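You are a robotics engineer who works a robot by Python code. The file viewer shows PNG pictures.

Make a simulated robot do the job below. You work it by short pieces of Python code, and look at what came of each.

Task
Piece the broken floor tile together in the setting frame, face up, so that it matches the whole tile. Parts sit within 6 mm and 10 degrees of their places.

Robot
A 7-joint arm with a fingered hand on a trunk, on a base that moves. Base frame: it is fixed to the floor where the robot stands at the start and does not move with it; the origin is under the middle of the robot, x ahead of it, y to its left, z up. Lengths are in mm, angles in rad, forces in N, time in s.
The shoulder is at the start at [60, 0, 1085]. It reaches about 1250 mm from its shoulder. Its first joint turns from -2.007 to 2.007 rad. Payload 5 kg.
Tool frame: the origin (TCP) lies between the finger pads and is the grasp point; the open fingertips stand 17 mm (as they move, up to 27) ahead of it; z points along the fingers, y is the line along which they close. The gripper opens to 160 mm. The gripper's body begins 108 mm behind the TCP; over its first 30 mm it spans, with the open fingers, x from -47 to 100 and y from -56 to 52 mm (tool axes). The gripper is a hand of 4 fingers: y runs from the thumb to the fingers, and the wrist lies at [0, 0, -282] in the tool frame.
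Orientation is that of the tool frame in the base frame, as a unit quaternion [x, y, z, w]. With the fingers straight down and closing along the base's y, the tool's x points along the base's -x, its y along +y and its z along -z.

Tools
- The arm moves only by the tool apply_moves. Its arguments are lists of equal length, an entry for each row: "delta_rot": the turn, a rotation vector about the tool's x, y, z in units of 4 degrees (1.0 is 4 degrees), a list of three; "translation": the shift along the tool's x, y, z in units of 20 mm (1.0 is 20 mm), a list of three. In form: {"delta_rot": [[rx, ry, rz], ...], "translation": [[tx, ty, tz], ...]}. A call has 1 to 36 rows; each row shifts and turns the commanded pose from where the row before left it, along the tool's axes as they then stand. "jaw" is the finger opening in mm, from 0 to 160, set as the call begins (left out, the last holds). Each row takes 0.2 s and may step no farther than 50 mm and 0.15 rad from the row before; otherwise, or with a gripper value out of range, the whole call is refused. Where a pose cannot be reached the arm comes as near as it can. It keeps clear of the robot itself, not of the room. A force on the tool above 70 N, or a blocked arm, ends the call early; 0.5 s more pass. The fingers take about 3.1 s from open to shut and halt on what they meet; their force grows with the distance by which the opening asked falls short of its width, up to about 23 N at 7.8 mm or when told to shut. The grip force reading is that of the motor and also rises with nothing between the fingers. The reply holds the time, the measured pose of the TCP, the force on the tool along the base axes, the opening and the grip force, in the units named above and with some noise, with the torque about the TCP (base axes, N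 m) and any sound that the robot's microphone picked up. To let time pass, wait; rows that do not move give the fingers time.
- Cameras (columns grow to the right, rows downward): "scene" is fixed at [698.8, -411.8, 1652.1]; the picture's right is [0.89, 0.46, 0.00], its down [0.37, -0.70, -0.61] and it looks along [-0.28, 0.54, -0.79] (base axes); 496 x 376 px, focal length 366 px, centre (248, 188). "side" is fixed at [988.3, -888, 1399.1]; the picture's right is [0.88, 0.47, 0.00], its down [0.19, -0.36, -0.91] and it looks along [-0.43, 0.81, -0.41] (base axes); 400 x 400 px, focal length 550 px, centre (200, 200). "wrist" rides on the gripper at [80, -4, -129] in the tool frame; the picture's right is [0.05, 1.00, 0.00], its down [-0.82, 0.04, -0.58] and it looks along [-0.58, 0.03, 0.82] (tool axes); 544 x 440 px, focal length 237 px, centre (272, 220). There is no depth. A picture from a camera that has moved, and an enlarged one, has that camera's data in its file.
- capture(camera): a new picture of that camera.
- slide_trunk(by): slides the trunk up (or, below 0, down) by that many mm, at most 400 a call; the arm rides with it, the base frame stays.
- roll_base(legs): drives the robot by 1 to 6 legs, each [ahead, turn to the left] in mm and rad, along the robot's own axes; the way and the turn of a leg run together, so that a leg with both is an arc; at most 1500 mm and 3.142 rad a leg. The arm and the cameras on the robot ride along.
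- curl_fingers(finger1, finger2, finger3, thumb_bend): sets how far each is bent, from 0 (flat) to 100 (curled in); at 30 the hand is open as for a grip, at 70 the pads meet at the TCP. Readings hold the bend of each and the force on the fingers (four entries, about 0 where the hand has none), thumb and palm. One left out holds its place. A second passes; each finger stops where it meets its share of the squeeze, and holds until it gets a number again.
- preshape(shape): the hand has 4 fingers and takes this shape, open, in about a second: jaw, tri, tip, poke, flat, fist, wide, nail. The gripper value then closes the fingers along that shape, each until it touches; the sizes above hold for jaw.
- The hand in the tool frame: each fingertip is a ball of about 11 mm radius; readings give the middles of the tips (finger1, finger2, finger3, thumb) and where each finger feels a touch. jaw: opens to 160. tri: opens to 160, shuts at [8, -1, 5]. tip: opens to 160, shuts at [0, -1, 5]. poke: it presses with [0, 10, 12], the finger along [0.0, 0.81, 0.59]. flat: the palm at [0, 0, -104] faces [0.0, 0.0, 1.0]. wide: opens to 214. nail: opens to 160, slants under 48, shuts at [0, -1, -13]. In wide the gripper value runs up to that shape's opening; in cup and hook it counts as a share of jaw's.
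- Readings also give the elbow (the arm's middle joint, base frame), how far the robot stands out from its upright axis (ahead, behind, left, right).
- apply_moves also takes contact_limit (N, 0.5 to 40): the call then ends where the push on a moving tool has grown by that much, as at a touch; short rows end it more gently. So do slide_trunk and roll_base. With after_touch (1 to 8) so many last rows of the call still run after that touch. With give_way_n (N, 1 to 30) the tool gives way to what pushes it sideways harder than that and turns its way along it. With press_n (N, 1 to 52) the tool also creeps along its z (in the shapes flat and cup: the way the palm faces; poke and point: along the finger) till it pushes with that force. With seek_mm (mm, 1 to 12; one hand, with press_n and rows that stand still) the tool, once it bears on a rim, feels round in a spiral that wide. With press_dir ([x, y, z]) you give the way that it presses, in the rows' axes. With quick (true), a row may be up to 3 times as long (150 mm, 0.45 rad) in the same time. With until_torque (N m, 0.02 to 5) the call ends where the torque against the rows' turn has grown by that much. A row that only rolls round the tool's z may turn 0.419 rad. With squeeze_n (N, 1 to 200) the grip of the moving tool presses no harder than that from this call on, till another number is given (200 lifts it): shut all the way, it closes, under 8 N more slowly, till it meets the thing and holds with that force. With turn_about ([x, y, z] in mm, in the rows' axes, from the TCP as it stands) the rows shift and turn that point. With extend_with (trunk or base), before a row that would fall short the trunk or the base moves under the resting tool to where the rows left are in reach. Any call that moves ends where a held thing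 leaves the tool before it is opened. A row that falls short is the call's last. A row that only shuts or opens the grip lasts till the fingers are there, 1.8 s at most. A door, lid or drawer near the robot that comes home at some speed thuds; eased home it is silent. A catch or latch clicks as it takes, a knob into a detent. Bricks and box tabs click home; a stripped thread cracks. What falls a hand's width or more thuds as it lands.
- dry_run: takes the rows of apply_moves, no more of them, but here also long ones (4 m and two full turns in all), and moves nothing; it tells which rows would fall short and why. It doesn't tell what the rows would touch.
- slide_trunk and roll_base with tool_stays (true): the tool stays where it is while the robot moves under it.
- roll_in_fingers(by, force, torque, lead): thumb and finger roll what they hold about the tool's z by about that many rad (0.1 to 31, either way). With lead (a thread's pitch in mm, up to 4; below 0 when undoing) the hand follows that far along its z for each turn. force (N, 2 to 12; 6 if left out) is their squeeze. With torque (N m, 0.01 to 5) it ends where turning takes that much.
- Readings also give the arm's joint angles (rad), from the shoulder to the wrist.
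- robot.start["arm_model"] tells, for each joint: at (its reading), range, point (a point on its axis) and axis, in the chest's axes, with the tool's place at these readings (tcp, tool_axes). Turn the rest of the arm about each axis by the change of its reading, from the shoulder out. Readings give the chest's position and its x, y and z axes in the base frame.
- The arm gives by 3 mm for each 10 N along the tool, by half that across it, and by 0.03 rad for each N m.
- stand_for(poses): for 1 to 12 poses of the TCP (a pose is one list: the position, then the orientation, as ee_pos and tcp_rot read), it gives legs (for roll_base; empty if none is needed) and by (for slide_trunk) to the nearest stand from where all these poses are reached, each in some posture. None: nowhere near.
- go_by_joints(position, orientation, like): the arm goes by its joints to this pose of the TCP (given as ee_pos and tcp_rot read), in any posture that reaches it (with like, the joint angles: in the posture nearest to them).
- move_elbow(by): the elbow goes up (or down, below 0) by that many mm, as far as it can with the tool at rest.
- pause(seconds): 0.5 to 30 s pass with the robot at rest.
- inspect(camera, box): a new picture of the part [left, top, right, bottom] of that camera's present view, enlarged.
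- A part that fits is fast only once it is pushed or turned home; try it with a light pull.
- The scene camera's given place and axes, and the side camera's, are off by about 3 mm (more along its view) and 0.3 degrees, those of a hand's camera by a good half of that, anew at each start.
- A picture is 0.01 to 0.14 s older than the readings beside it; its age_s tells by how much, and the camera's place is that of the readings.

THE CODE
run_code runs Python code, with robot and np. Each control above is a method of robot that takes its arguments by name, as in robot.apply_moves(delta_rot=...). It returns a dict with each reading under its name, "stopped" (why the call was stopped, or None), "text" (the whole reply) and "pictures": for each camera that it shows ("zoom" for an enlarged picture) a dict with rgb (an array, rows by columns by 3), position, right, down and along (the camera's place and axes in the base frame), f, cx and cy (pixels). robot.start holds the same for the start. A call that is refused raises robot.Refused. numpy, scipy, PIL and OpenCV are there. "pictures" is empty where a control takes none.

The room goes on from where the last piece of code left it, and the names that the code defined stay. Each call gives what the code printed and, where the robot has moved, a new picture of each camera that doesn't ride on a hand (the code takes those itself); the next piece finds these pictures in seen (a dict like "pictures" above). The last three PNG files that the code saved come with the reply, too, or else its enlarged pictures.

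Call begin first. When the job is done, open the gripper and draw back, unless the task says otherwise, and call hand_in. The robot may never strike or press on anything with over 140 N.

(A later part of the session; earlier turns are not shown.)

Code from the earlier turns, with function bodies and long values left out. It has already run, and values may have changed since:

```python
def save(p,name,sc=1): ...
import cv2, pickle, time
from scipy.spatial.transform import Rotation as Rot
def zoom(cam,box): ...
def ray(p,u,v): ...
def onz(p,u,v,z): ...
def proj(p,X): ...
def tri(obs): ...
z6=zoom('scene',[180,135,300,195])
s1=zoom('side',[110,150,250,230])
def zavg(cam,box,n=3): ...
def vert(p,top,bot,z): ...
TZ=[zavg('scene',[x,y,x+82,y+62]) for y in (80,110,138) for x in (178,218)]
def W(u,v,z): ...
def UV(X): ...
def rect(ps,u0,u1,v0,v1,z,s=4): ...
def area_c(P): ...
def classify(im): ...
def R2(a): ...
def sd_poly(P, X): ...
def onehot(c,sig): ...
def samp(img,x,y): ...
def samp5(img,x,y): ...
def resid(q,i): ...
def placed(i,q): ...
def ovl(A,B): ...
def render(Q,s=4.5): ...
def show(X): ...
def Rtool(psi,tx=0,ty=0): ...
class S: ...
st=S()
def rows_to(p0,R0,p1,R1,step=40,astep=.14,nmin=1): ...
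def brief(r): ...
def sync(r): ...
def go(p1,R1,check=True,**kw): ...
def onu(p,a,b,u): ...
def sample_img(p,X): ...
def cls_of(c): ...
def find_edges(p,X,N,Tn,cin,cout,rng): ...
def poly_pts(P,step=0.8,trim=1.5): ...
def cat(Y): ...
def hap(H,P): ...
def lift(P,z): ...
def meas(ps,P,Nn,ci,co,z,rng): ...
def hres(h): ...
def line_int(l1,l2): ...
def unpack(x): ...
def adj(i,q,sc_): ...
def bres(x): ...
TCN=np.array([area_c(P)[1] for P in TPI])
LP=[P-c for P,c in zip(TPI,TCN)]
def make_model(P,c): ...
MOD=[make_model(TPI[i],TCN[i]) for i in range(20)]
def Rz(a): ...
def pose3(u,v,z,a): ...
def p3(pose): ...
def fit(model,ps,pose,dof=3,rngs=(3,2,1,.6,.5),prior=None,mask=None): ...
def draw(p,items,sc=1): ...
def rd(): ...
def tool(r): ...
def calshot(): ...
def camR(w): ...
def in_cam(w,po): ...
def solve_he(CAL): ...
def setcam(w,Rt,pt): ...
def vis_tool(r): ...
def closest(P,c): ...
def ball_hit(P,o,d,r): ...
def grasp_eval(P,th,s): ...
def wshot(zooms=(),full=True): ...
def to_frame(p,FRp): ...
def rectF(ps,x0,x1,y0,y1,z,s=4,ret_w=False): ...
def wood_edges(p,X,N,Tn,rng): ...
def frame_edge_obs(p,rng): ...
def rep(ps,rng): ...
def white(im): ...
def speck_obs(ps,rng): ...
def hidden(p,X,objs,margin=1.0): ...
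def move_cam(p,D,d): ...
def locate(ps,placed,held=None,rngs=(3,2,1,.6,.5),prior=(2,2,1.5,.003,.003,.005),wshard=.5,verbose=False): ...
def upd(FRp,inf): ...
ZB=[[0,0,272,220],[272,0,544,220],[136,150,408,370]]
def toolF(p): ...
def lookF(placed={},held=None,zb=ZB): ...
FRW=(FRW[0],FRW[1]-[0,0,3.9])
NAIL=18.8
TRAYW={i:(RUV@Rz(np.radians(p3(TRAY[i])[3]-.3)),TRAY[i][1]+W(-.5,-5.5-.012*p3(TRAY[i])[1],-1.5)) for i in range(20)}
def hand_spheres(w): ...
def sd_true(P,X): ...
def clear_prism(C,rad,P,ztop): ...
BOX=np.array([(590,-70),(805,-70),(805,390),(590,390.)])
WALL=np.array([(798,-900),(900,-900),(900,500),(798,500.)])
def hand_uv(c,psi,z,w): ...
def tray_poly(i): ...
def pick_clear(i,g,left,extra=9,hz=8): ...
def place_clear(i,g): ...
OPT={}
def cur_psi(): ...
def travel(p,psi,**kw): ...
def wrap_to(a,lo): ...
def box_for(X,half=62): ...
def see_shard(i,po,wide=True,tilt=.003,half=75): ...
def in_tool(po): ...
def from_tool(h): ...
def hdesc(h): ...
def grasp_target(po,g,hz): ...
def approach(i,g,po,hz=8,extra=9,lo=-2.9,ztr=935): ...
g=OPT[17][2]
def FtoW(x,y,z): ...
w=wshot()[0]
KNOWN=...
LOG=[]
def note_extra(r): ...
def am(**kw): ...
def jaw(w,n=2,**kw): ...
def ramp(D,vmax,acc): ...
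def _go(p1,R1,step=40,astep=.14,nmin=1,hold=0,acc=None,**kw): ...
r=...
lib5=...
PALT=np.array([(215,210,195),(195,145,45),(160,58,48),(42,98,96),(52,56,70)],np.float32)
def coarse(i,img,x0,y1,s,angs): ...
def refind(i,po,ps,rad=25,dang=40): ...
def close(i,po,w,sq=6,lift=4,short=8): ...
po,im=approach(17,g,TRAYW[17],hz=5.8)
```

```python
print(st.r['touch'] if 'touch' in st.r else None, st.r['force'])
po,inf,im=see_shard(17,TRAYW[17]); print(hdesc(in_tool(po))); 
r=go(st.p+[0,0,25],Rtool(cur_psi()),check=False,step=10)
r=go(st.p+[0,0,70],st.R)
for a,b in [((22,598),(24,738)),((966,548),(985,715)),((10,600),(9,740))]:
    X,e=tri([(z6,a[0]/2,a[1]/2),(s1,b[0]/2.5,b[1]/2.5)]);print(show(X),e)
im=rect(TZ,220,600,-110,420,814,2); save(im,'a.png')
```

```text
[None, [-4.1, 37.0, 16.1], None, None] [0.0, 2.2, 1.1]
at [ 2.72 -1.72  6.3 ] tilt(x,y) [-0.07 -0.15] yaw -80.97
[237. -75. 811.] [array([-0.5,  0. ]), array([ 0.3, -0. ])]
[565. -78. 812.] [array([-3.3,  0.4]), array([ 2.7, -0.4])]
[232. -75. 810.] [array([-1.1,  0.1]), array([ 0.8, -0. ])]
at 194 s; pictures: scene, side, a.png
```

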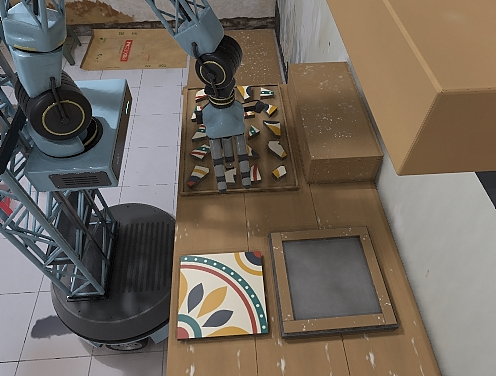

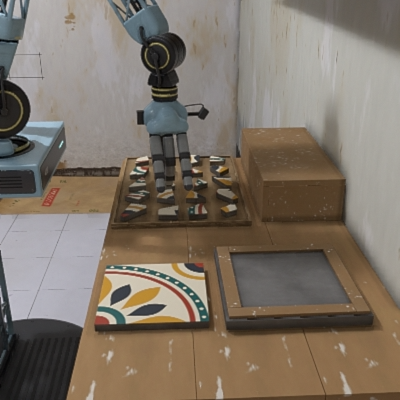

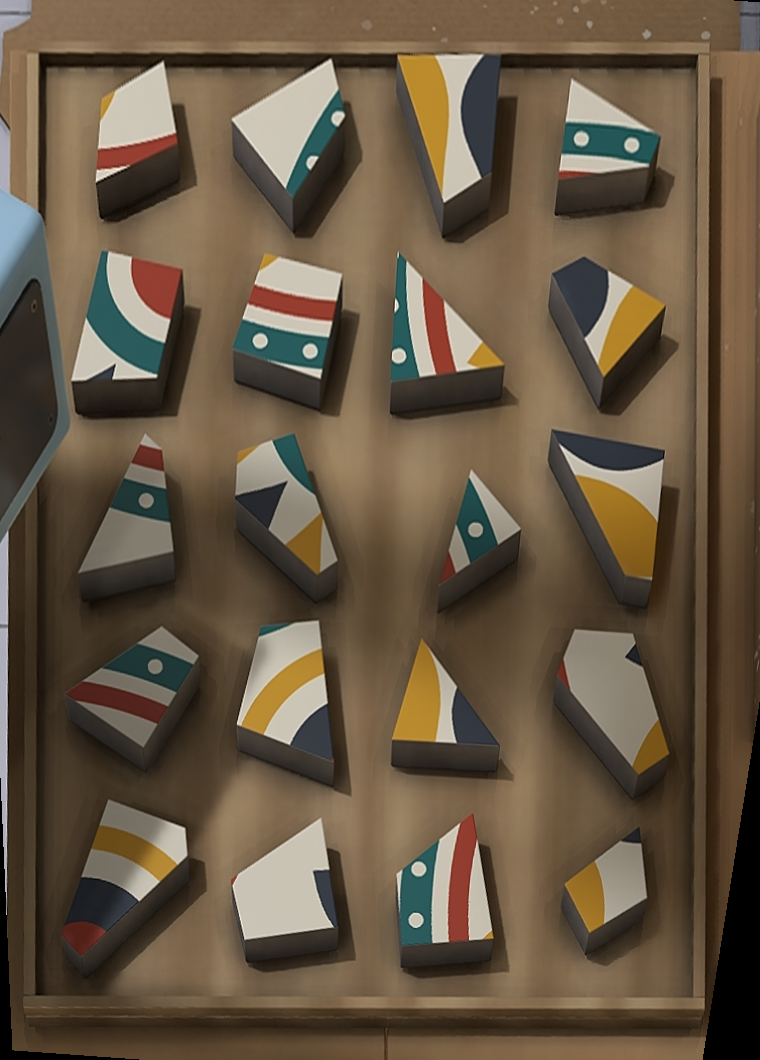

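```python
def rc(a,b,c,d): return np.array([(a,c),(b,c),(b,d),(a,d)],float)
RIM=[rc(232,239,-89,389),rc(566,573,-89,389),rc(232,573,-89,-82),rc(232,573,382,389)]
def pick_clear(i,g,left,extra=9,hz=8):
    q=p3(TRAYW[i]); a=np.radians(q[3]); C,rad=hand_uv(q[:2]+R2(a)@g['mid'],a+g['th'],820.5+hz,g['w']+extra)
    cs=min([clear_prism(C[:9],rad[:9],tray_poly(j),820.5) for j in left if j!=i and np.linalg.norm(TRAYW[j][1]-TRAYW[i][1])<140]+[99])
    rr=rad[[0,1,7]]+[0,.8,2.3]
    return round(cs,1),round(min(clear_prism(C[[0,1,7]],rr,P,811.5) for P in RIM),1),round(min(99,clear_prism(C,rad,BOX,905)),1)
LEFT=list(range(20))
i=9; g=OPT[9][0]; print(pick_clear(i,g,LEFT,hz=6))
po,im=approach(i,g,TRAYW[i],hz=6)
h,im=close(i,po,g['w'],sq=8)
print(st.r['touch']); save(im,'a.png')
```

```text
(np.float64(14.9), np.float64(82.5), np.float64(94.8))
ready 9 at [2.52 0.61 6.35] tilt(x,y) [-0.38 -0.09] yaw -104.89 361 err [ 0.41 -0.25 -0.33]
shut 26.7 [18.0, 64.0, 27.0, 63.0] [3.1, 6.8, 0.0, 0.1, 6.7, 0.0] [-1.0, 24.3, 5.9] [0.6, -26.4, 2.8]
 held at [2.74 0.93 6.17] tilt(x,y) [-0.75 -0.76] yaw -104.77 334
 lifted at [2.73 0.93 6.19] tilt(x,y) [-0.76 -0.75] yaw -104.77 333 0.05 26.7 [19.0, 64.0, 27.0, 63.0] [1.8, 6.9, 0.1, 0.0, 6.8, 0.0]
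[[30.5, 104.4, 10.3], [1.8, 15.9, 5.6], None, [1.8, -15.8, 5.6]]
at 206 s; pictures: scene, side, a.png
```

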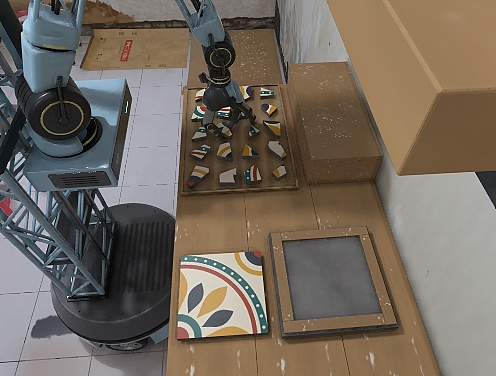

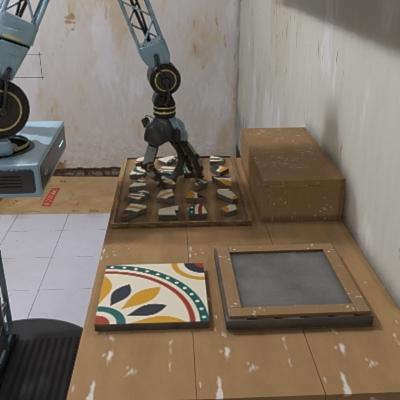

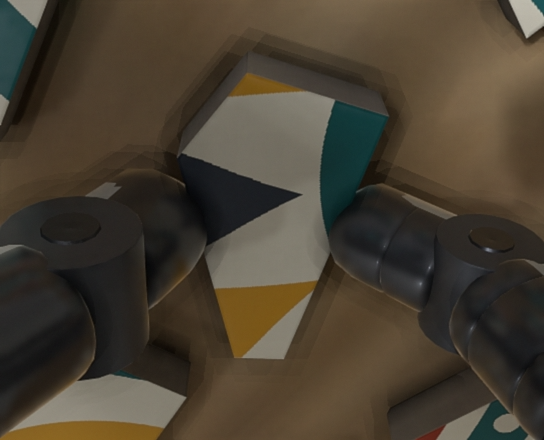

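```python
r=note_extra(robot.curl_fingers(finger1=0,finger3=0)); print(r['bend'],r['finger forces'])
for k in range(6):
    r=note_extra(robot.pause(seconds=1.5)); po,inf,im=see_shard(i,from_tool(h),False,.1); h=in_tool(po); print(r['bend'],r['finger forces'],r['fingertips'][0],hdesc(h),inf['n'])
r=note_extra(robot.curl_fingers(finger1=0,finger3=0)); print(r['bend'],r['finger forces'])
```

```text
[10.0, 64.0, 16.0, 63.0] [0.0, 6.7, 0.1, 0.0, 6.9, 0.0]
[8.0, 64.0, 14.0, 63.0] [0.1, 6.9, 0.1, 0.0, 6.7, 0.0] [30.0, 117.4, -9.2] at [2.74 0.93 6.19] tilt(x,y) [-0.77 -0.73] yaw -104.77 334
[8.0, 64.0, 14.0, 63.0] [0.0, 6.8, 0.1, 0.0, 6.7, 0.0] [30.0, 117.4, -9.2] at [2.74 0.93 6.19] tilt(x,y) [-0.77 -0.72] yaw -104.77 334
[8.0, 64.0, 14.0, 63.0] [0.0, 6.8, 0.0, 0.1, 6.8, 0.1] [30.0, 117.4, -9.2] at [2.74 0.93 6.18] tilt(x,y) [-0.76 -0.72] yaw -104.77 333
[8.0, 64.0, 14.0, 63.0] [0.0, 6.8, 0.0, 0.0, 6.8, 0.1] [30.0, 117.4, -9.2] at [2.73 0.93 6.2 ] tilt(x,y) [-0.78 -0.72] yaw -104.77 336
[8.0, 64.0, 14.0, 63.0] [0.1, 6.8, 0.0, 0.0, 6.9, 0.0] [30.0, 117.4, -9.2] at [2.74 0.93 6.19] tilt(x,y) [-0.77 -0.71] yaw -104.77 334
[8.0, 64.0, 14.0, 63.0] [0.0, 6.9, 0.1, 0.0, 6.9, 0.0] [30.0, 117.4, -9.2] at [2.73 0.93 6.2 ] tilt(x,y) [-0.78 -0.73] yaw -104.77 335
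[2.0, 64.0, 5.0, 63.0] [0.0, 6.8, 0.0, 0.0, 6.8, 0.1]
at 217 s; pictures: scene, side, 425_zoom.png, 427_zoom.png, 429_zoom.png
```

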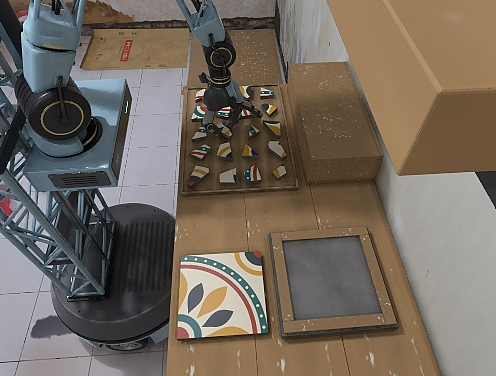

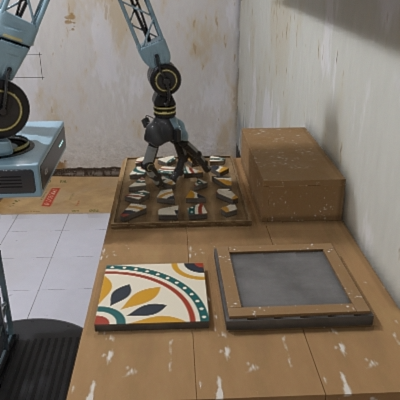

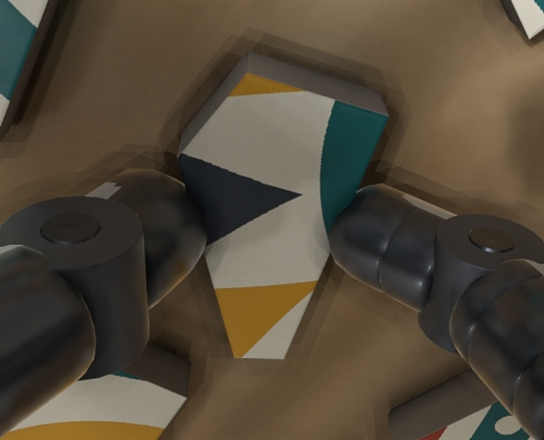

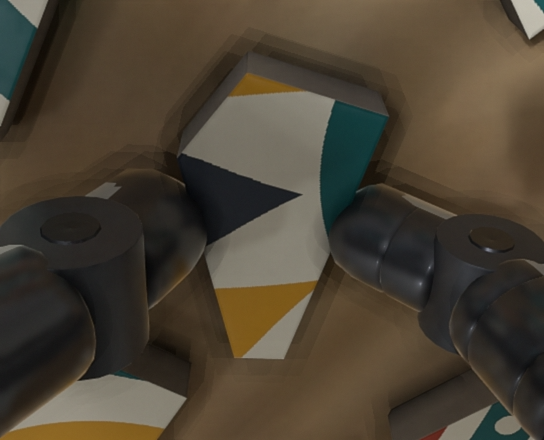

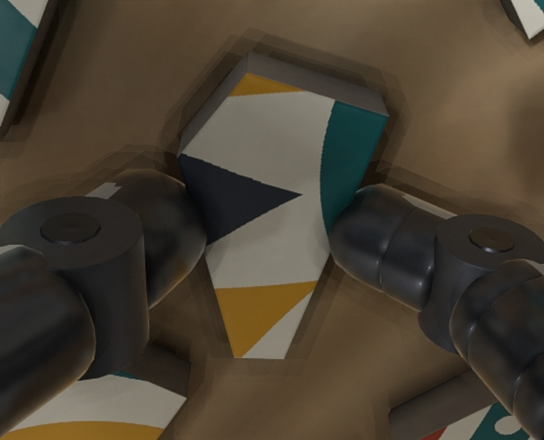

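```python
def chk(tag=''):
    global h
    po,inf,im=see_shard(i,from_tool(h),True,.1); h=in_tool(po); print(tag,hdesc(h),inf['n'],st.r['finger forces'],st.r['bend'],st.r['joint angles'])
for stp in (3,6,12):
    go(st.p+[0,0,12],st.R,check=False,step=stp,hold=1); chk(f'up {stp}')
    go(st.p-[0,0,12],st.R,check=False,step=stp,hold=1); chk(f'down {stp}')
```

```text
up 3 at [2.62 0.94 6.44] tilt(x,y) [-0.96 -0.73] yaw -104.78 341 [0.0, 6.8, 0.0, 0.0, 6.9, 0.0] [2.0, 64.0, 4.0, 63.0] [-0.555, 0.363, -0.218, 2.414, 0.218, 0.384, -0.433]
down 3 at [2.75 0.93 6.2 ] tilt(x,y) [-0.79 -0.73] yaw -104.78 335 [0.1, 6.7, 0.0, 0.0, 6.8, 0.0] [2.0, 64.0, 4.0, 63.0] [-0.539, 0.387, -0.201, 2.417, 0.232, 0.354, -0.445]
up 6 at [2.65 0.94 6.43] tilt(x,y) [-0.95 -0.77] yaw -104.78 341 [0.0, 6.8, 0.0, 0.1, 6.7, 0.0] [2.0, 64.0, 4.0, 63.0] [-0.555, 0.361, -0.216, 2.416, 0.216, 0.382, -0.428]
down 6 at [2.77 0.93 6.19] tilt(x,y) [-0.77 -0.75] yaw -104.77 336 [0.1, 6.8, 0.0, 0.1, 6.7, 0.0] [2.0, 64.0, 4.0, 63.0] [-0.541, 0.387, -0.199, 2.416, 0.23, 0.356, -0.44]
up 12 at [2.66 0.95 6.44] tilt(x,y) [-0.97 -0.76] yaw -104.78 341 [0.0, 6.8, 0.1, 0.0, 6.9, 0.0] [2.0, 64.0, 4.0, 63.0] [-0.553, 0.361, -0.215, 2.414, 0.213, 0.384, -0.424]
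down 12 at [2.79 0.94 6.2 ] tilt(x,y) [-0.79 -0.77] yaw -104.78 336 [0.0, 6.8, 0.0, 0.0, 6.8, 0.1] [2.0, 64.0, 4.0, 63.0] [-0.538, 0.387, -0.197, 2.416, 0.227, 0.356, -0.44]
at 223 s; pictures: scene, side, 439_zoom.png, 441_zoom.png, 443_zoom.png
```

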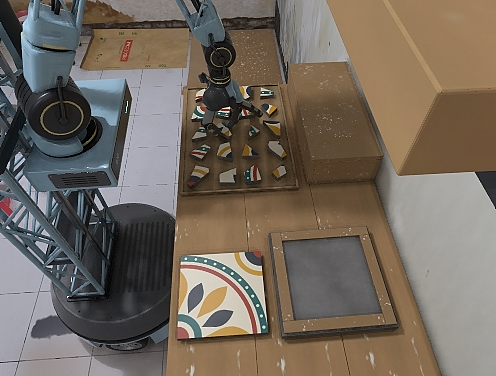

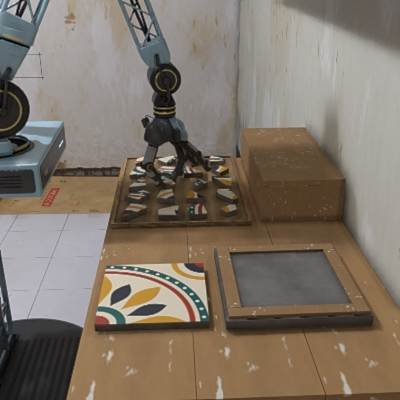

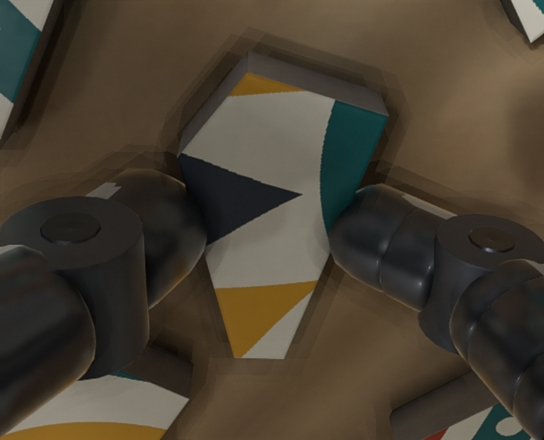

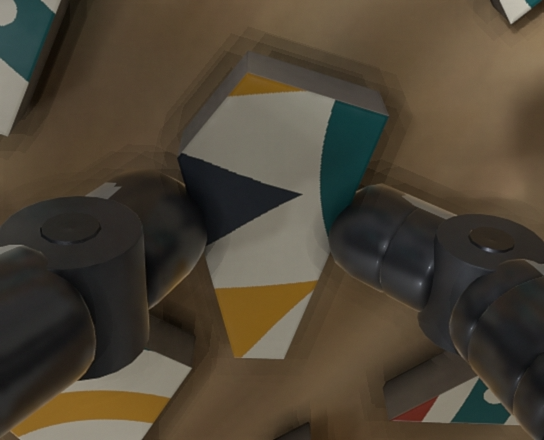

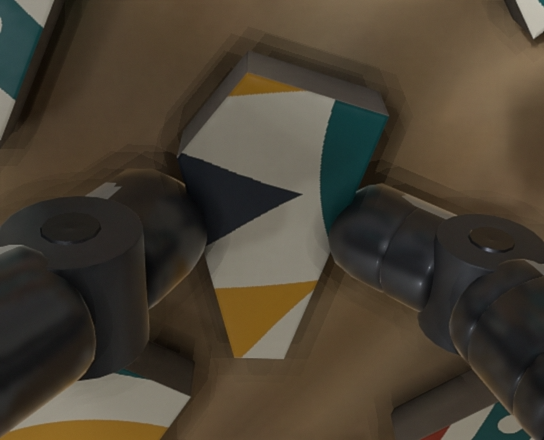

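```python
lib6=r'''
def FtoW(x,y,z): return FRW[1]+FRW[0]@np.array([x,y,z],float)
def poseF(po): return FRW[0].T@po[0],FRW[0].T@(po[1]-FRW[1])
def q3(po): R,t=po; return np.r_[t,np.degrees(np.arctan2(R[1,0]-R[0,1],R[0,0]+R[1,1])),np.degrees(R[:2,2])]
def look_held(i,h,placed,tilt=.03,wide=False):
    pw=from_tool(h); v=wshot([box_for(pw[1],75)]+ZB,full=False); ps=[to_frame(p,FRW) for p in v]
    po,inf=fit(MOD[i],ps[:1],poseF(pw),dof=6,rngs=(5,4,3,2,1,.6,.4) if wide else (1.5,1,.6,.4),prior=[8,8,3,tilt,tilt,.15])
    h=in_tool((FRW[0]@po[0],FRW[1]+FRW[0]@po[1]))
    ps,li=locate(ps,placed,(i,po)); po=(li['D']@po[0],li['D']@po[1]+li['d'])
    return po,h,ps,inf,li
GENTLE=dict(step=18,acc=3,astep=.07)
ZT=868
def hand_ok(p,psi,w=50):
    C,rad=hand_uv(UV(p),psi,p[2],w); return min(clear_prism(C,rad,BOX,905),clear_prism(C,rad,WALL,2000))
def safe_travel(p,psi,margin=3,**kw):
    a0=cur_psi()
    for f in np.linspace(0,1,25):
        c=hand_ok(st.p+(p-st.p)*f,a0+(psi-a0)*f)
        if c<margin: raise RuntimeError(f'hand too near box/wall {c:.1f} at {f:.2f}')
    return travel(p,psi,**kw)
'''
exec(lib6)
go(np.r_[st.p[:2],ZT],st.R,step=6,acc=2); chk('up')
safe_travel(W(420,-190,ZT),np.radians(-20),**GENTLE); chk('mid')
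r=safe_travel(FtoW(100,100,45),np.radians(-20),**GENTLE); r=go(FtoW(100,100,33),st.R,step=4,hold=2); print(brief(r),r['bend'])
po,h,ps,inf,li=look_held(i,h,{}); print(q3(po).round(2),hdesc(h),inf['n'],li['n'],li['rms'],li['sd'][:3].round(2))
save(draw(ps[0],[(LP[i],po,(255,0,255))],2),'a.png')
```

```text
up at [2.71 0.95 6.4 ] tilt(x,y) [-0.9  -0.88] yaw -104.77 336 [0.0, 6.7, 0.0, 0.1, 6.7, 0.0] [2.0, 64.0, 4.0, 63.0] [-0.572, 0.311, -0.236, 2.407, 0.18, 0.44, -0.394]
mid at [2.83 1.   6.34] tilt(x,y) [-0.98 -0.64] yaw -104.72 298 [0.0, 6.7, 0.0, 0.0, 6.7, 0.0] [2.0, 64.0, 4.0, 63.0] [-0.03, 0.435, -0.506, 2.253, 0.41, 0.546, -0.44]
uvz [ 593.6 -367.3  855.3] psi -19.8 tilt 0.2 F [0.3, -0.3, -1.0] open 138.4 gf 6.8 stop None [2.0, 64.0, 4.0, 63.0]
[ 99.05 101.16  25.57 145.26   1.17   0.79] at [2.86 1.04 6.56] tilt(x,y) [-1.24 -0.64] yaw -104.70 332 (118, 15, 0) 0.18 [0.22 0.15 0.08]
at 235 s; pictures: scene, side, a.png
```

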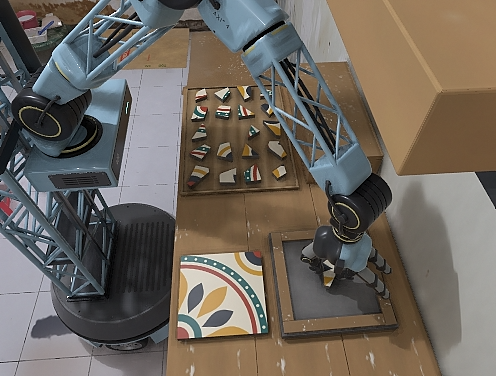

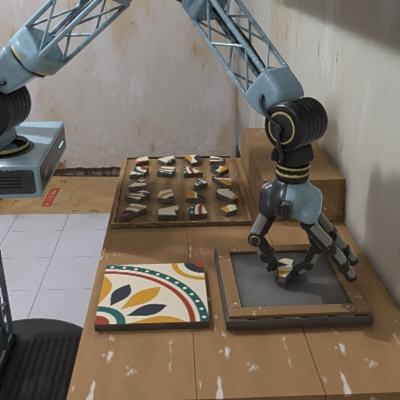

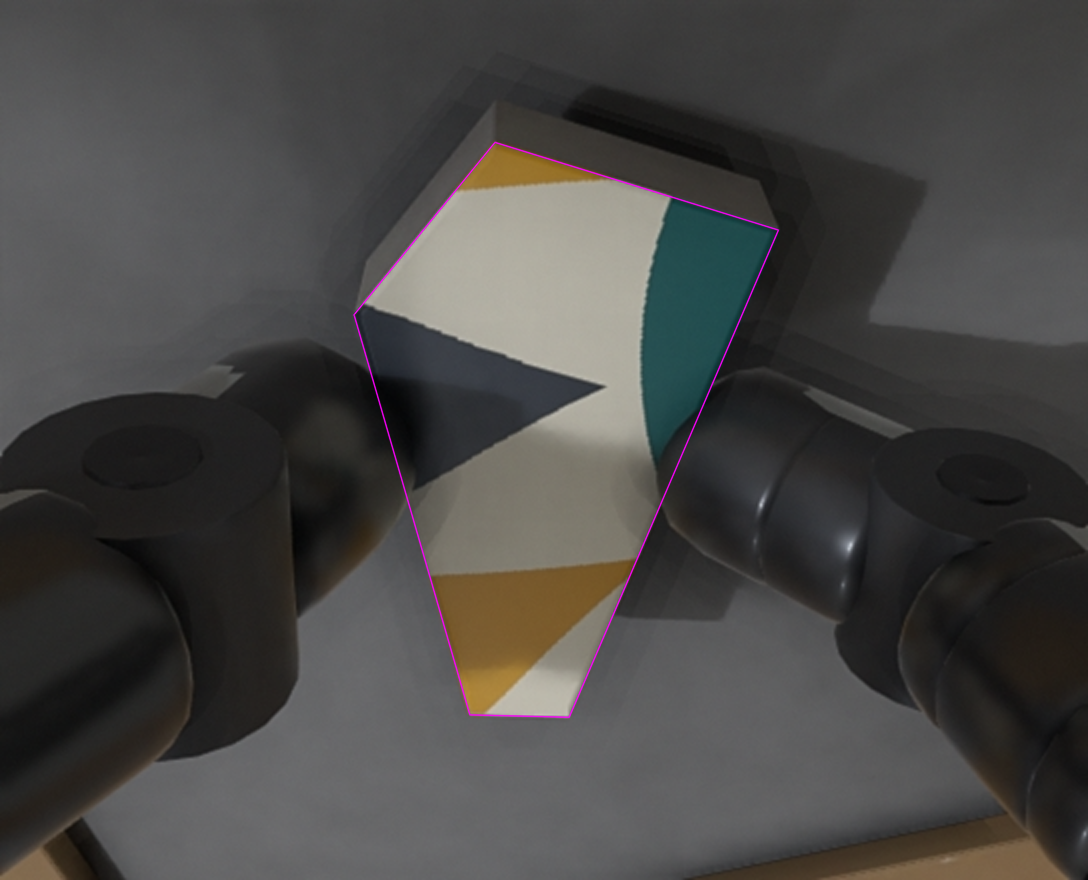

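```python
def look_rest(i,po0,placed,wide=True):
    pw=(FRW[0]@po0[0],FtoW(*po0[1])); v=wshot([box_for(pw[1],75)]+ZB,full=False); ps=[to_frame(p,FRW) for p in v]
    ps,li=locate(ps,placed,(i,po0))
    po,inf=fit(MOD[i],ps[:1],po0,dof=6,rngs=(5,4,3,2,1,.6,.4) if wide else (1.5,1,.6,.4),prior=[8,8,3,.1,.1,.15])
    return po,ps,inf,li
def flat(po): q=q3(po); return (Rz(np.radians(q[3])),np.r_[q[:2],14.])
r=jaw(g['w']+8,5); print(r['shape'],r['opening'],r['bend'],r['fingertips'])
po2,ps,inf,li=look_rest(i,flat(po),{}); print(q3(po2).round(2),(q3(po2)-q3(po)).round(2),inf['n'],li['n'])
save(draw(ps[0],[(LP[i],po2,(255,0,255)),(LP[i],flat(po),(0,255,0))],2),'a.png')
```

```text
tip 38.8 [2.0, 60.0, 2.0, 60.0] [[30.2, 123.7, -15.8], [0.4, 29.7, 7.2], [-30.0, 123.5, -15.2], [0.3, -31.6, 4.2]]
[ 99.   102.7   14.41 143.39   0.46   0.36] [ -0.05   1.53 -11.17  -1.86  -0.7   -0.44] 350 (121, 15, 0)
at 237 s; pictures: scene, side, a.png
```

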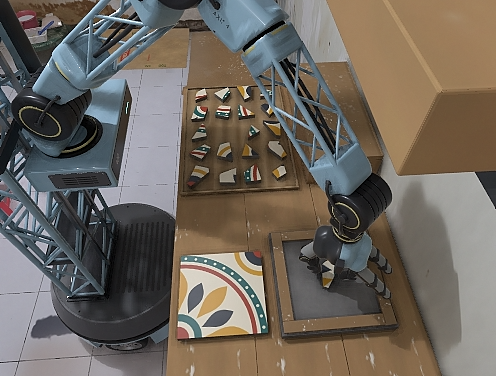

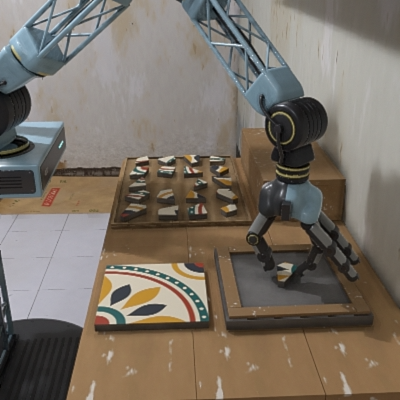

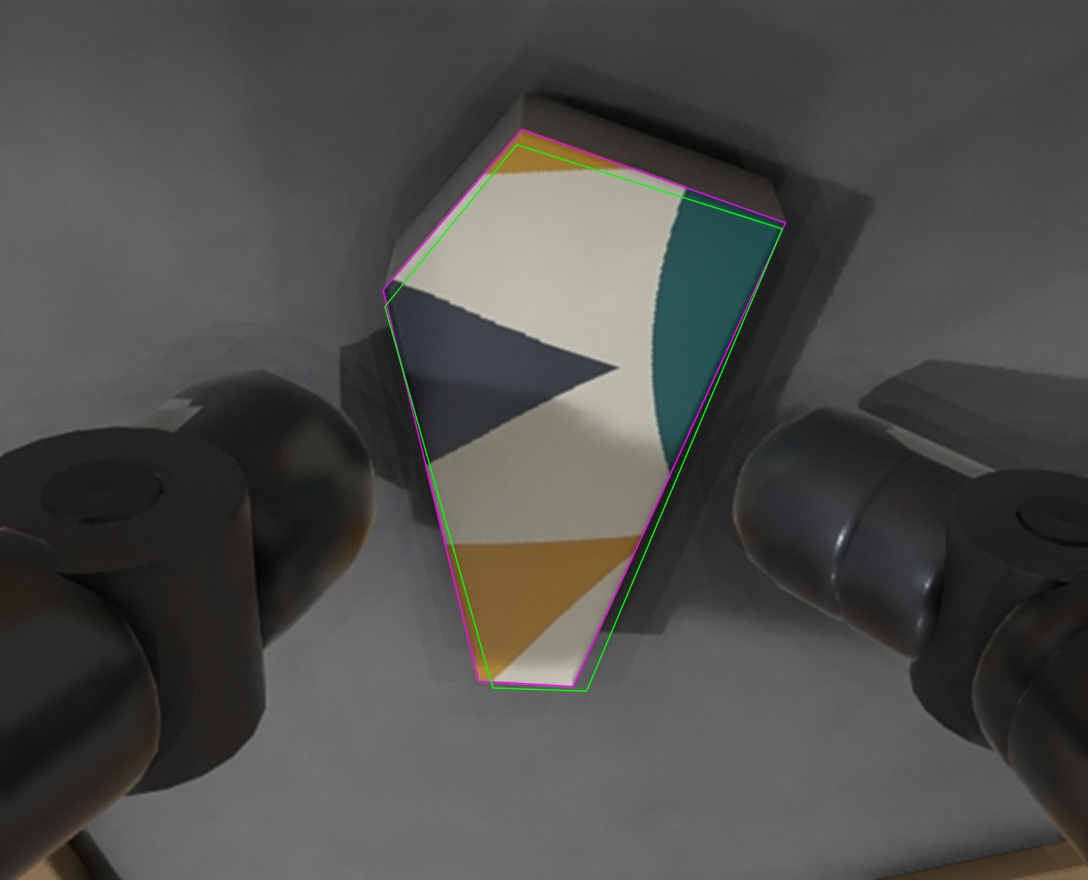

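```python
def FW(po): return (FRW[0]@po[0],FtoW(*po[1]))
def regrip_pose(i,g,poF,hz,extra=9):
    po=FW(poF); p,psi=grasp_target(po,g,hz); psi=cur_psi()+(psi-cur_psi()+np.pi)%(2*np.pi)-np.pi
    po,inf,im=see_shard(i,po); p,_=grasp_target(po,g,hz)
    r=go(p,Rtool(psi),check=False,step=4,hold=1,contact_limit=4)
    for k in range(4):
        po,inf,im=see_shard(i,po,False); p,psi=grasp_target(po,g,hz); e=p-st.p
        if abs(e[2])<.25 and np.linalg.norm(e[:2])<.8: break
        if k<3: r=go(p,Rtool(psi),check=False,hold=1)
    print('ready',i,hdesc(in_tool(po)),inf['n']); return po
po=regrip_pose(i,g,flat(po2),8.5)
r=note_extra(robot.curl_fingers(finger1=0,finger3=0,finger2=75,thumb_bend=75)); st.r=r; print(r['bend'],r['finger forces'],r['fingertips'])
r=rd(); print(r['bend'],r['finger forces'],r['fingertips'],r.get('touch'))
po,inf,im=see_shard(i,po,True,.05); h=in_tool(po); print(hdesc(h))
```

```text
ready 9 at [2.43 1.09 8.89] tilt(x,y) [-0.37 -0.07] yaw -105.12 361
[0.0, 63.0, 0.0, 65.0] [0.0, 3.9, 0.0, 0.0, 4.0, 0.0] [[29.2, 126.0, -17.8], [-0.2, 25.6, 6.0], [-29.7, 125.3, -15.6], [-0.2, -24.9, 5.0]]
[0.0, 63.0, 0.0, 65.0] [0.1, 3.8, 0.0, 0.0, 4.3, 0.1] [[29.2, 126.0, -17.8], [-0.2, 25.6, 6.0], [-29.7, 125.3, -15.6], [-0.2, -24.9, 5.0]] [None, [1.8, 17.1, 6.4], None, [2.1, -15.1, 7.4]]
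at [2.23 2.24 8.69] tilt(x,y) [-0.47  0.14] yaw -105.06
at 241 s; pictures: scene, side, 472_zoom.png, 474_zoom.png, 477_zoom.png
```

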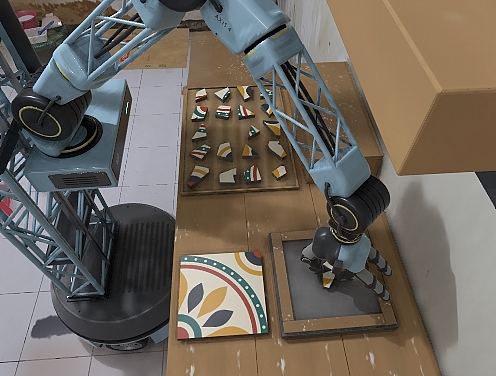

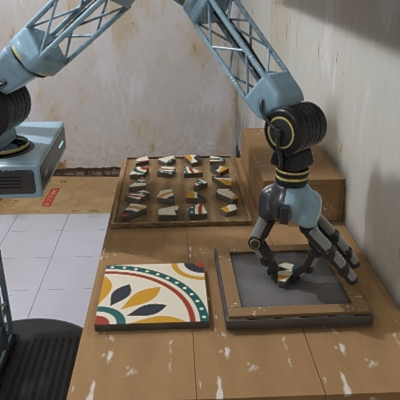

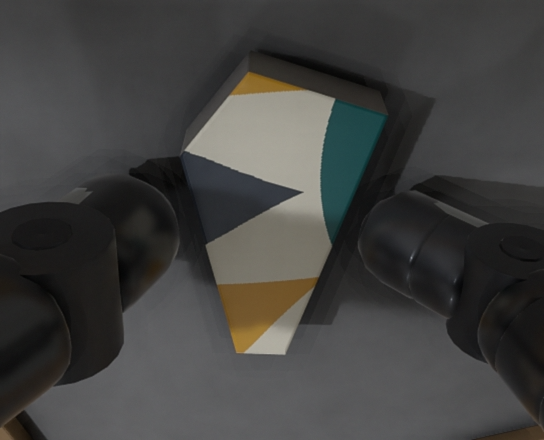

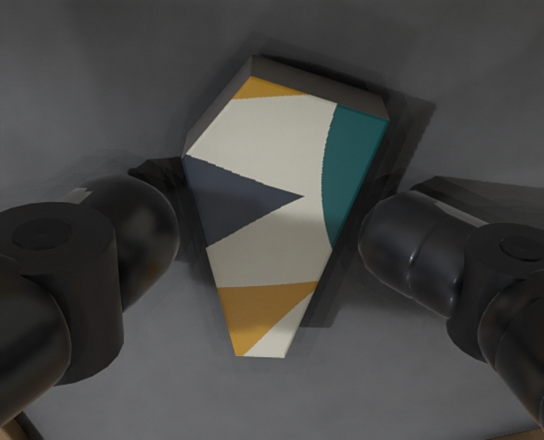

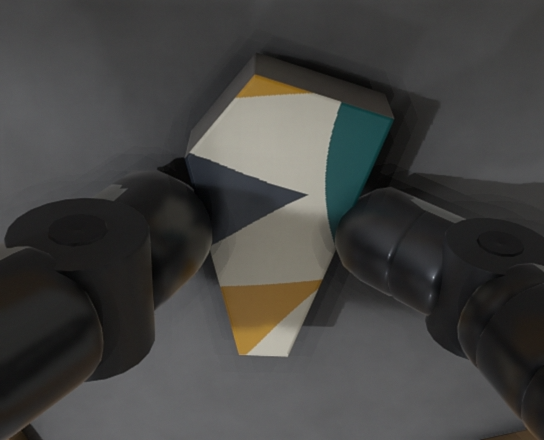

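```python
go(st.p+[0,0,3],st.R,check=False,step=1.5,hold=1); chk('lift')
for stp,acc in ((6,2),(18,3),(15,15),(30,30)):
    r=go(st.p+W(0,30,0),st.R,check=False,step=stp,acc=acc,hold=1); 
    if r['stopped']: break
    r=go(st.p-W(0,30,0),st.R,check=False,step=stp,acc=acc,hold=1); chk(f'side {stp}')
    if r['stopped']: break
else:
  for stp in (3,6,12):
    r=go(st.p+[0,0,12],st.R,check=False,step=stp,hold=1)
    if r['stopped']: break
    r=go(st.p-[0,0,12],st.R,check=False,step=stp,hold=1); chk(f'down {stp}')
```

```text
lift at [2.23 2.33 8.88] tilt(x,y) [-0.57  0.23] yaw -105.07 340 [0.1, 3.9, 0.1, 0.0, 3.7, 0.0] [0.0, 63.0, 0.0, 65.0] [0.218, 0.791, -0.466, 1.618, 0.445, 0.843, -0.489]
side 6 at [2.23 2.34 8.95] tilt(x,y) [-0.63  0.27] yaw -105.07 339 [0.1, 3.8, 0.0, 0.0, 3.7, 0.0] [0.0, 63.0, 0.0, 65.0] [0.211, 0.794, -0.478, 1.618, 0.456, 0.846, -0.497]
side 18 at [2.26 2.35 8.93] tilt(x,y) [-0.61  0.27] yaw -105.05 339 [0.0, 3.9, 0.0, 0.0, 3.5, 0.1] [0.0, 63.0, 0.0, 65.0] [0.216, 0.792, -0.469, 1.62, 0.449, 0.843, -0.492]
side 15 at [2.27 2.36 8.96] tilt(x,y) [-0.64  0.26] yaw -105.04 340 [0.1, 3.8, 0.1, 0.1, 3.5, 0.0] [0.0, 63.0, 0.0, 65.0] [0.208, 0.796, -0.483, 1.618, 0.463, 0.846, -0.503]
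side 30 at [2.28 2.39 9.02] tilt(x,y) [-0.69  0.24] yaw -105.01 337 [0.1, 3.7, 0.0, 0.1, 3.7, 0.0] [0.0, 63.0, 0.0, 65.0] [0.213, 0.791, -0.476, 1.621, 0.454, 0.845, -0.497]
down 3 at [2.29 2.38 9.03] tilt(x,y) [-0.7   0.26] yaw -105.02 338 [0.0, 3.7, 0.1, 0.1, 3.7, 0.0] [0.0, 63.0, 0.0, 65.0] [0.213, 0.792, -0.473, 1.62, 0.452, 0.845, -0.494]
down 6 at [2.33 2.38 9.02] tilt(x,y) [-0.68  0.25] yaw -105.01 340 [0.0, 3.6, 0.1, 0.0, 3.6, 0.1] [0.0, 63.0, 0.0, 65.0] [0.216, 0.792, -0.469, 1.618, 0.449, 0.845, -0.49]
down 12 at [2.35 2.39 9.04] tilt(x,y) [-0.69  0.25] yaw -105.01 340 [0.0, 3.8, 0.0, 0.0, 3.5, 0.0] [0.0, 63.0, 0.0, 65.0] [0.218, 0.792, -0.466, 1.616, 0.445, 0.843, -0.489]
at 258 s; pictures: scene, side, 495_zoom.png, 498_zoom.png, 501_zoom.png
```

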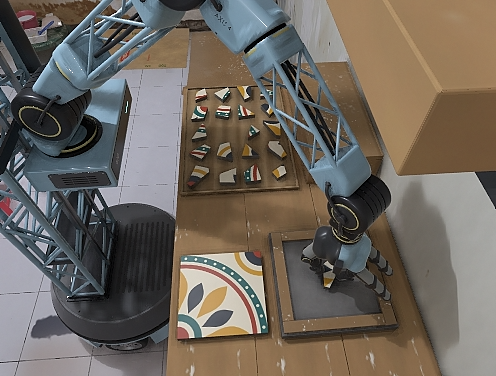

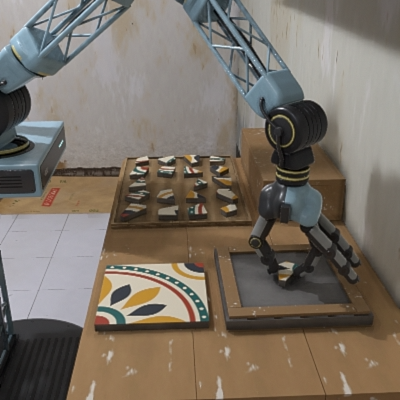

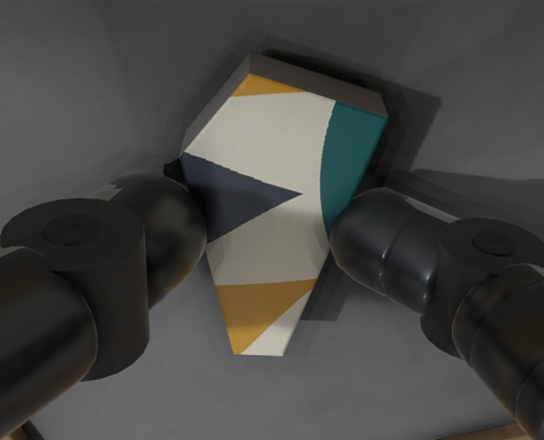

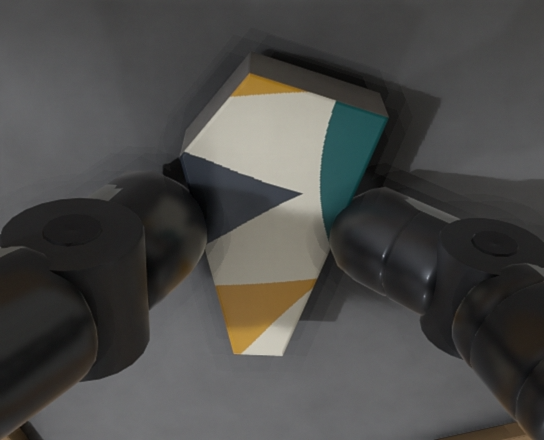

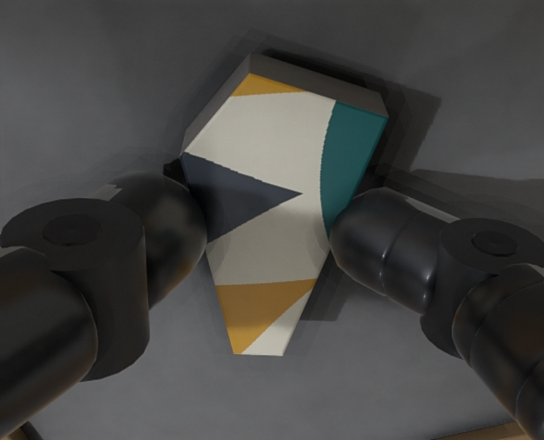

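```python
def cf(**kw): st.r=note_extra(robot.curl_fingers(**kw)); return st.r
def set_height(i,h,zb,placed={}):
    po,h,ps,inf,li=look_held(i,h,placed); go(st.p+[0,0,zb+14.3-po[1][2]],st.R,check=False,step=3,hold=2)
    po,h,ps,inf,li=look_held(i,h,placed); return po,h
def report(po,po2):
    d=po2[1]-po[1]; dt=st.R.T@FRW[0]@d; print(f'  drop {-d[2]:.1f} shift tool x,y {dt[:2].round(2)} turn {(q3(po2)-q3(po))[3]:.2f}')
def grab(i,po,sq):
    am(delta_rot=[[0,0,0]],translation=[[0,0,0]],squeeze_n=sq); r=cf(finger1=0,finger3=0,finger2=78,thumb_bend=78); r=rd()
    if min(r['finger forces'][1],r['finger forces'][4])<1: r=cf(finger2=78,thumb_bend=78); r=rd()
    po,inf,im=see_shard(i,po,True,.05); h=in_tool(po); print(' held',hdesc(h),r['finger forces'],r['bend']); return h
for mode,zb,hz in [('jaw',10,8.5),('curl',10,8.5),('jaw',3,8.5),('curl',3,9.5),('curl',10,8.5)]:
    po,h=set_height(i,h,zb); print(mode,zb,hdesc(h))
    if mode=='jaw': jaw(g['w']+6,4)
    else:
        b=st.r['bend']; cf(finger2=b[1]-2,thumb_bend=b[3]-2); print('  ',st.r['bend'],st.r['finger forces'])
    po2,ps,inf,li=look_rest(i,flat(po),{}); report(po,po2)
    jaw(g['w']+9,3); po=regrip_pose(i,g,flat(po2),hz); h=grab(i,po,14)
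    go(st.p+[0,0,2],st.R,check=False,step=1,hold=1); chk('lift')
```

```text
jaw 10 at [2.28 2.4  9.23] tilt(x,y) [-0.85  0.3 ] yaw -105.02
  drop 9.5 shift tool x,y [1.08 0.55] turn -2.00
ready 9 at [2.93 0.98 8.07] tilt(x,y) [-0.34 -0.04] yaw -105.14 360
 held at [3.28 4.41 8.18] tilt(x,y) [-0.18 -1.05] yaw -105.38 [0.0, 7.5, 0.0, 0.1, 7.5, 0.0] [0.0, 62.0, 0.0, 65.0]
lift at [3.3  4.77 8.38] tilt(x,y) [-0.57 -1.86] yaw -105.37 333 [0.0, 7.3, 0.1, 0.0, 7.0, 0.1] [0.0, 62.0, 0.0, 65.0] [0.202, 0.801, -0.49, 1.613, 0.469, 0.852, -0.471]
curl 10 at [3.22 4.79 8.58] tilt(x,y) [-0.73 -1.85] yaw -105.40
   [0.0, 60.0, 0.0, 62.0] [0.0, 0.1, 0.0, 0.0, 0.1, 0.1]
  drop 10.3 shift tool x,y [ 1.14 -0.94] turn -2.70
ready 9 at [2.77 1.15 8.55] tilt(x,y) [-0.23 -0.02] yaw -105.06 357
 held at [3.02 4.36 8.5 ] tilt(x,y) [-0.02 -1.67] yaw -105.18 [0.0, 7.4, 0.0, 0.0, 7.5, 0.0] [0.0, 62.0, 0.0, 64.0]
lift at [3.07 4.71 8.74] tilt(x,y) [-0.05 -2.52] yaw -105.23 330 [0.0, 7.1, 0.1, 0.0, 6.9, 0.1] [0.0, 62.0, 0.0, 65.0] [0.195, 0.812, -0.499, 1.597, 0.478, 0.862, -0.419]
jaw 3 at [ 5.15  3.23 13.41] tilt(x,y) [-0.24 -0.5 ] yaw -105.70
  drop 0.3 shift tool x,y [ 0.38 -1.47] turn 0.57
ready 9 at [3.09 0.59 8.55] tilt(x,y) [-0.33  0.  ] yaw -105.08 359
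 held at [4.   6.12 9.33] tilt(x,y) [-0.44  0.21] yaw -106.86 [0.0, 6.9, 0.0, 0.0, 7.6, 0.0] [0.0, 61.0, 0.0, 65.0]
lift at [ 3.78  1.64 10.79] tilt(x,y) [ 1.69 10.5 ] yaw -106.36 293 [0.1, 4.8, 0.1, 0.0, 8.1, 0.1] [0.0, 63.0, 0.0, 66.0] [0.195, 0.813, -0.499, 1.587, 0.473, 0.871, -0.41]
curl 3 at [ 3.78  1.26 10.97] tilt(x,y) [ 1.69 11.04] yaw -106.35
   [0.0, 62.0, 0.0, 64.0] [0.0, 0.2, 0.1, 0.0, 0.1, 0.0]
  drop 2.8 shift tool x,y [0.79 2.43] turn 0.04
ready 9 at [2.71 1.01 9.59] tilt(x,y) [-0.33  0.02] yaw -105.31 356
 held at [ 3.33  5.38 10.05] tilt(x,y) [-0.4   0.17] yaw -106.42 [0.1, 6.8, 0.1, 0.0, 7.8, 0.1] [0.0, 61.0, 0.0, 65.0]
lift at [ 3.5   5.11 11.12] tilt(x,y) [0.2  3.49] yaw -106.51 320 [0.1, 5.1, 0.1, 0.0, 5.7, 0.0] [0.0, 62.0, 0.0, 66.0] [0.192, 0.819, -0.501, 1.578, 0.476, 0.876, -0.389]
curl 10 at [ 3.51  2.52 11.93] tilt(x,y) [ 2.52 12.34] yaw -106.27
   [0.0, 61.0, 0.0, 65.0] [0.1, 0.0, 0.1, 0.0, 0.0, 0.1]
  drop 9.1 shift tool x,y [2.23 2.09] turn -0.21
ready 9 at [2.86 1.04 8.88] tilt(x,y) [-0.29  0.06] yaw -105.09 355
 held at [3.55 4.73 9.45] tilt(x,y) [-0.38  0.19] yaw -105.87 [0.0, 6.6, 0.1, 0.1, 7.0, 0.1] [8.0, 62.0, 0.0, 65.0]
lift at [ 3.68  4.47 10.47] tilt(x,y) [-0.04  2.82] yaw -106.23 326 [0.0, 5.3, 0.0, 0.0, 6.1, 0.0] [8.0, 62.0, 0.0, 65.0] [0.188, 0.827, -0.503, 1.566, 0.48, 0.883, -0.356]
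at 300 s; pictures: scene, side, 642_zoom.png, 646_zoom.png, 648_zoom.png
```

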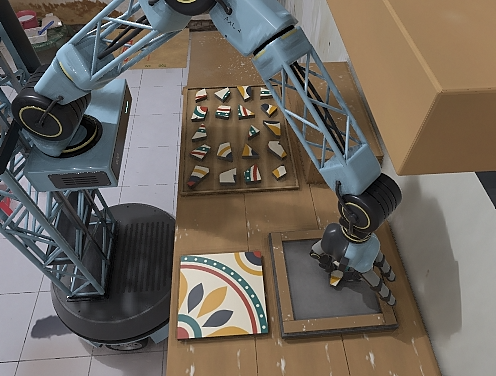

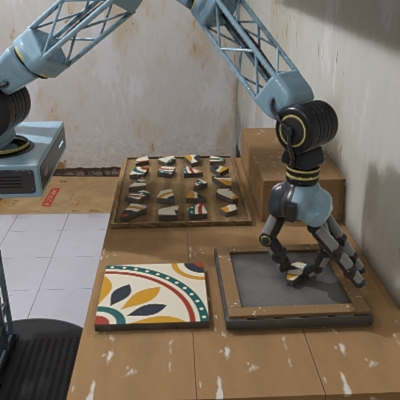

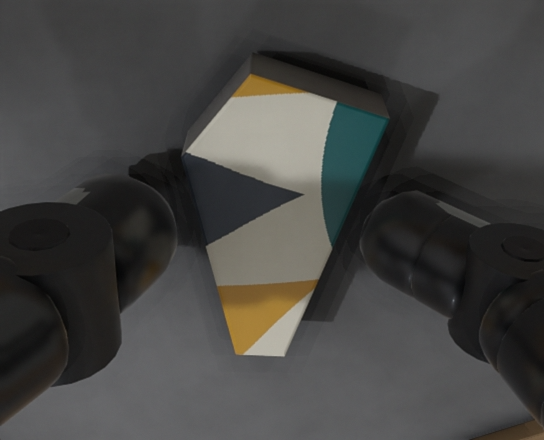

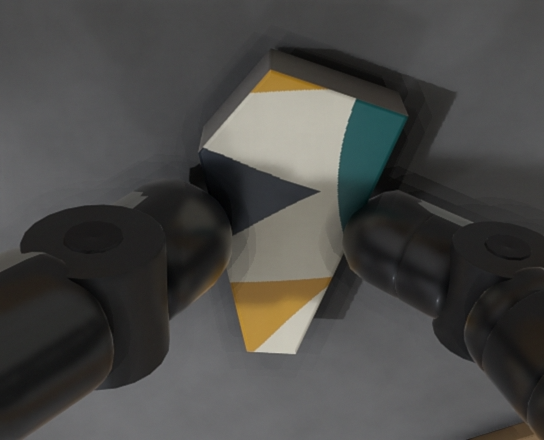

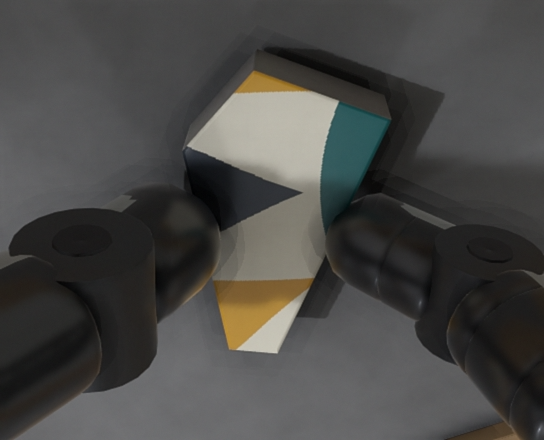

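```python
go(st.p+[0,0,-1.5],st.R,check=False,hold=1); jaw(g['w']+9,4,squeeze_n=8)
po,h,ps,inf,li=look_held(i,h,{},tilt=.1,wide=True); cur=flat(po); print(q3(po).round(2))
go(st.p+[0,0,16],st.R,check=False,step=5); 
# tips along the shard's long axis, on its top
psi=np.radians(q3(cur)[3]+99+.2); psi=cur_psi()+(psi-cur_psi()+np.pi/2)%np.pi-np.pi/2
safe_travel(FtoW(*cur[1][:2],14+NAIL+6),psi,jaw=10.); jaw(10,3)
cur,ps,inf,li=look_rest(i,cur,{}); print(q3(cur).round(2),inf['n'],toolF(ps[0])[1].round(1)); cur=flat(cur)
r=go(st.p-[0,0,toolF(ps[0])[1][2]-14-NAIL+1.2],st.R,check=False,step=2,hold=3); print(r['mean force'],r['finger forces'],r.get('touch'))
for d,a in [((0,0),0),((3,0),0),((0,3),0),((0,0),4),((-3,-3),0)]:
    r=go(st.p+FRW[0]@[d[0],d[1],0],Rtool(cur_psi()+np.radians(a)),check=False,step=1,astep=.02,hold=3)
    cur,ps,inf,li=look_rest(i,cur,{}); print(d,a,q3(cur).round(2),inf['n'],toolF(ps[0])[1].round(1),r['mean force'],r['finger forces']); cur=flat(cur)
save(draw(ps[0],[(LP[i],cur,(255,0,255))],2),'a.png')
r=go(st.p+[0,0,10],st.R,check=False,step=3,hold=1); cur,ps,inf,li=look_rest(i,cur,{}); print(q3(cur).round(2)); cur=flat(cur)
```

```text
[122.6  103.36  14.63 134.74   0.3    0.19]
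[123.05 103.44  14.33 134.91   0.31  -0.71] 173 [119.9 102.5  37.7]
[-1.2, -0.68, 6.4] [0.1, 1.2, 0.1, 0.0, 4.4, 0.1] [None, [-0.7, 12.6, 17.8], None, [-1.0, -20.2, 19.6]]
(0, 0) 0 [125.13 103.9   12.17 135.05   0.28  -0.59] 142 [121.  102.2  32.3] [-1.0, -0.42, 5.61] [0.0, 1.3, 0.1, 0.1, 4.7, 0.1]
(3, 0) 0 [124.65 103.49  13.33 134.97   0.98  -0.74] 191 [124.  101.6  33.8] [-1.96, -0.96, 6.89] [0.0, 0.0, 0.0, 0.0, 7.0, 0.0]
(0, 3) 0 [124.57 103.85  13.36 135.08   0.34  -0.79] 183 [123.8 105.2  33.7] [0.02, -1.78, 5.88] [0.1, 0.1, 0.0, 0.0, 5.2, 0.0]
  !! stopped in row 1: the held thing left the tool; the commanded pose is now the measured one
Traceback (most recent call last):
  File "code53", line 12, in <module>
    cur,ps,inf,li=look_rest(i,cur,{}); print(d,a,q3(cur).round(2),inf['n'],toolF(ps[0])[1].round(1),r['mean force'],r['finger forces']); cur=flat(cur)
                                                                                                    ~^^^^^^^^^^^^^^
KeyError: 'mean force'
at 313 s; pictures: scene, side, 682_zoom.png, 683_zoom.png, 684_zoom.png
```

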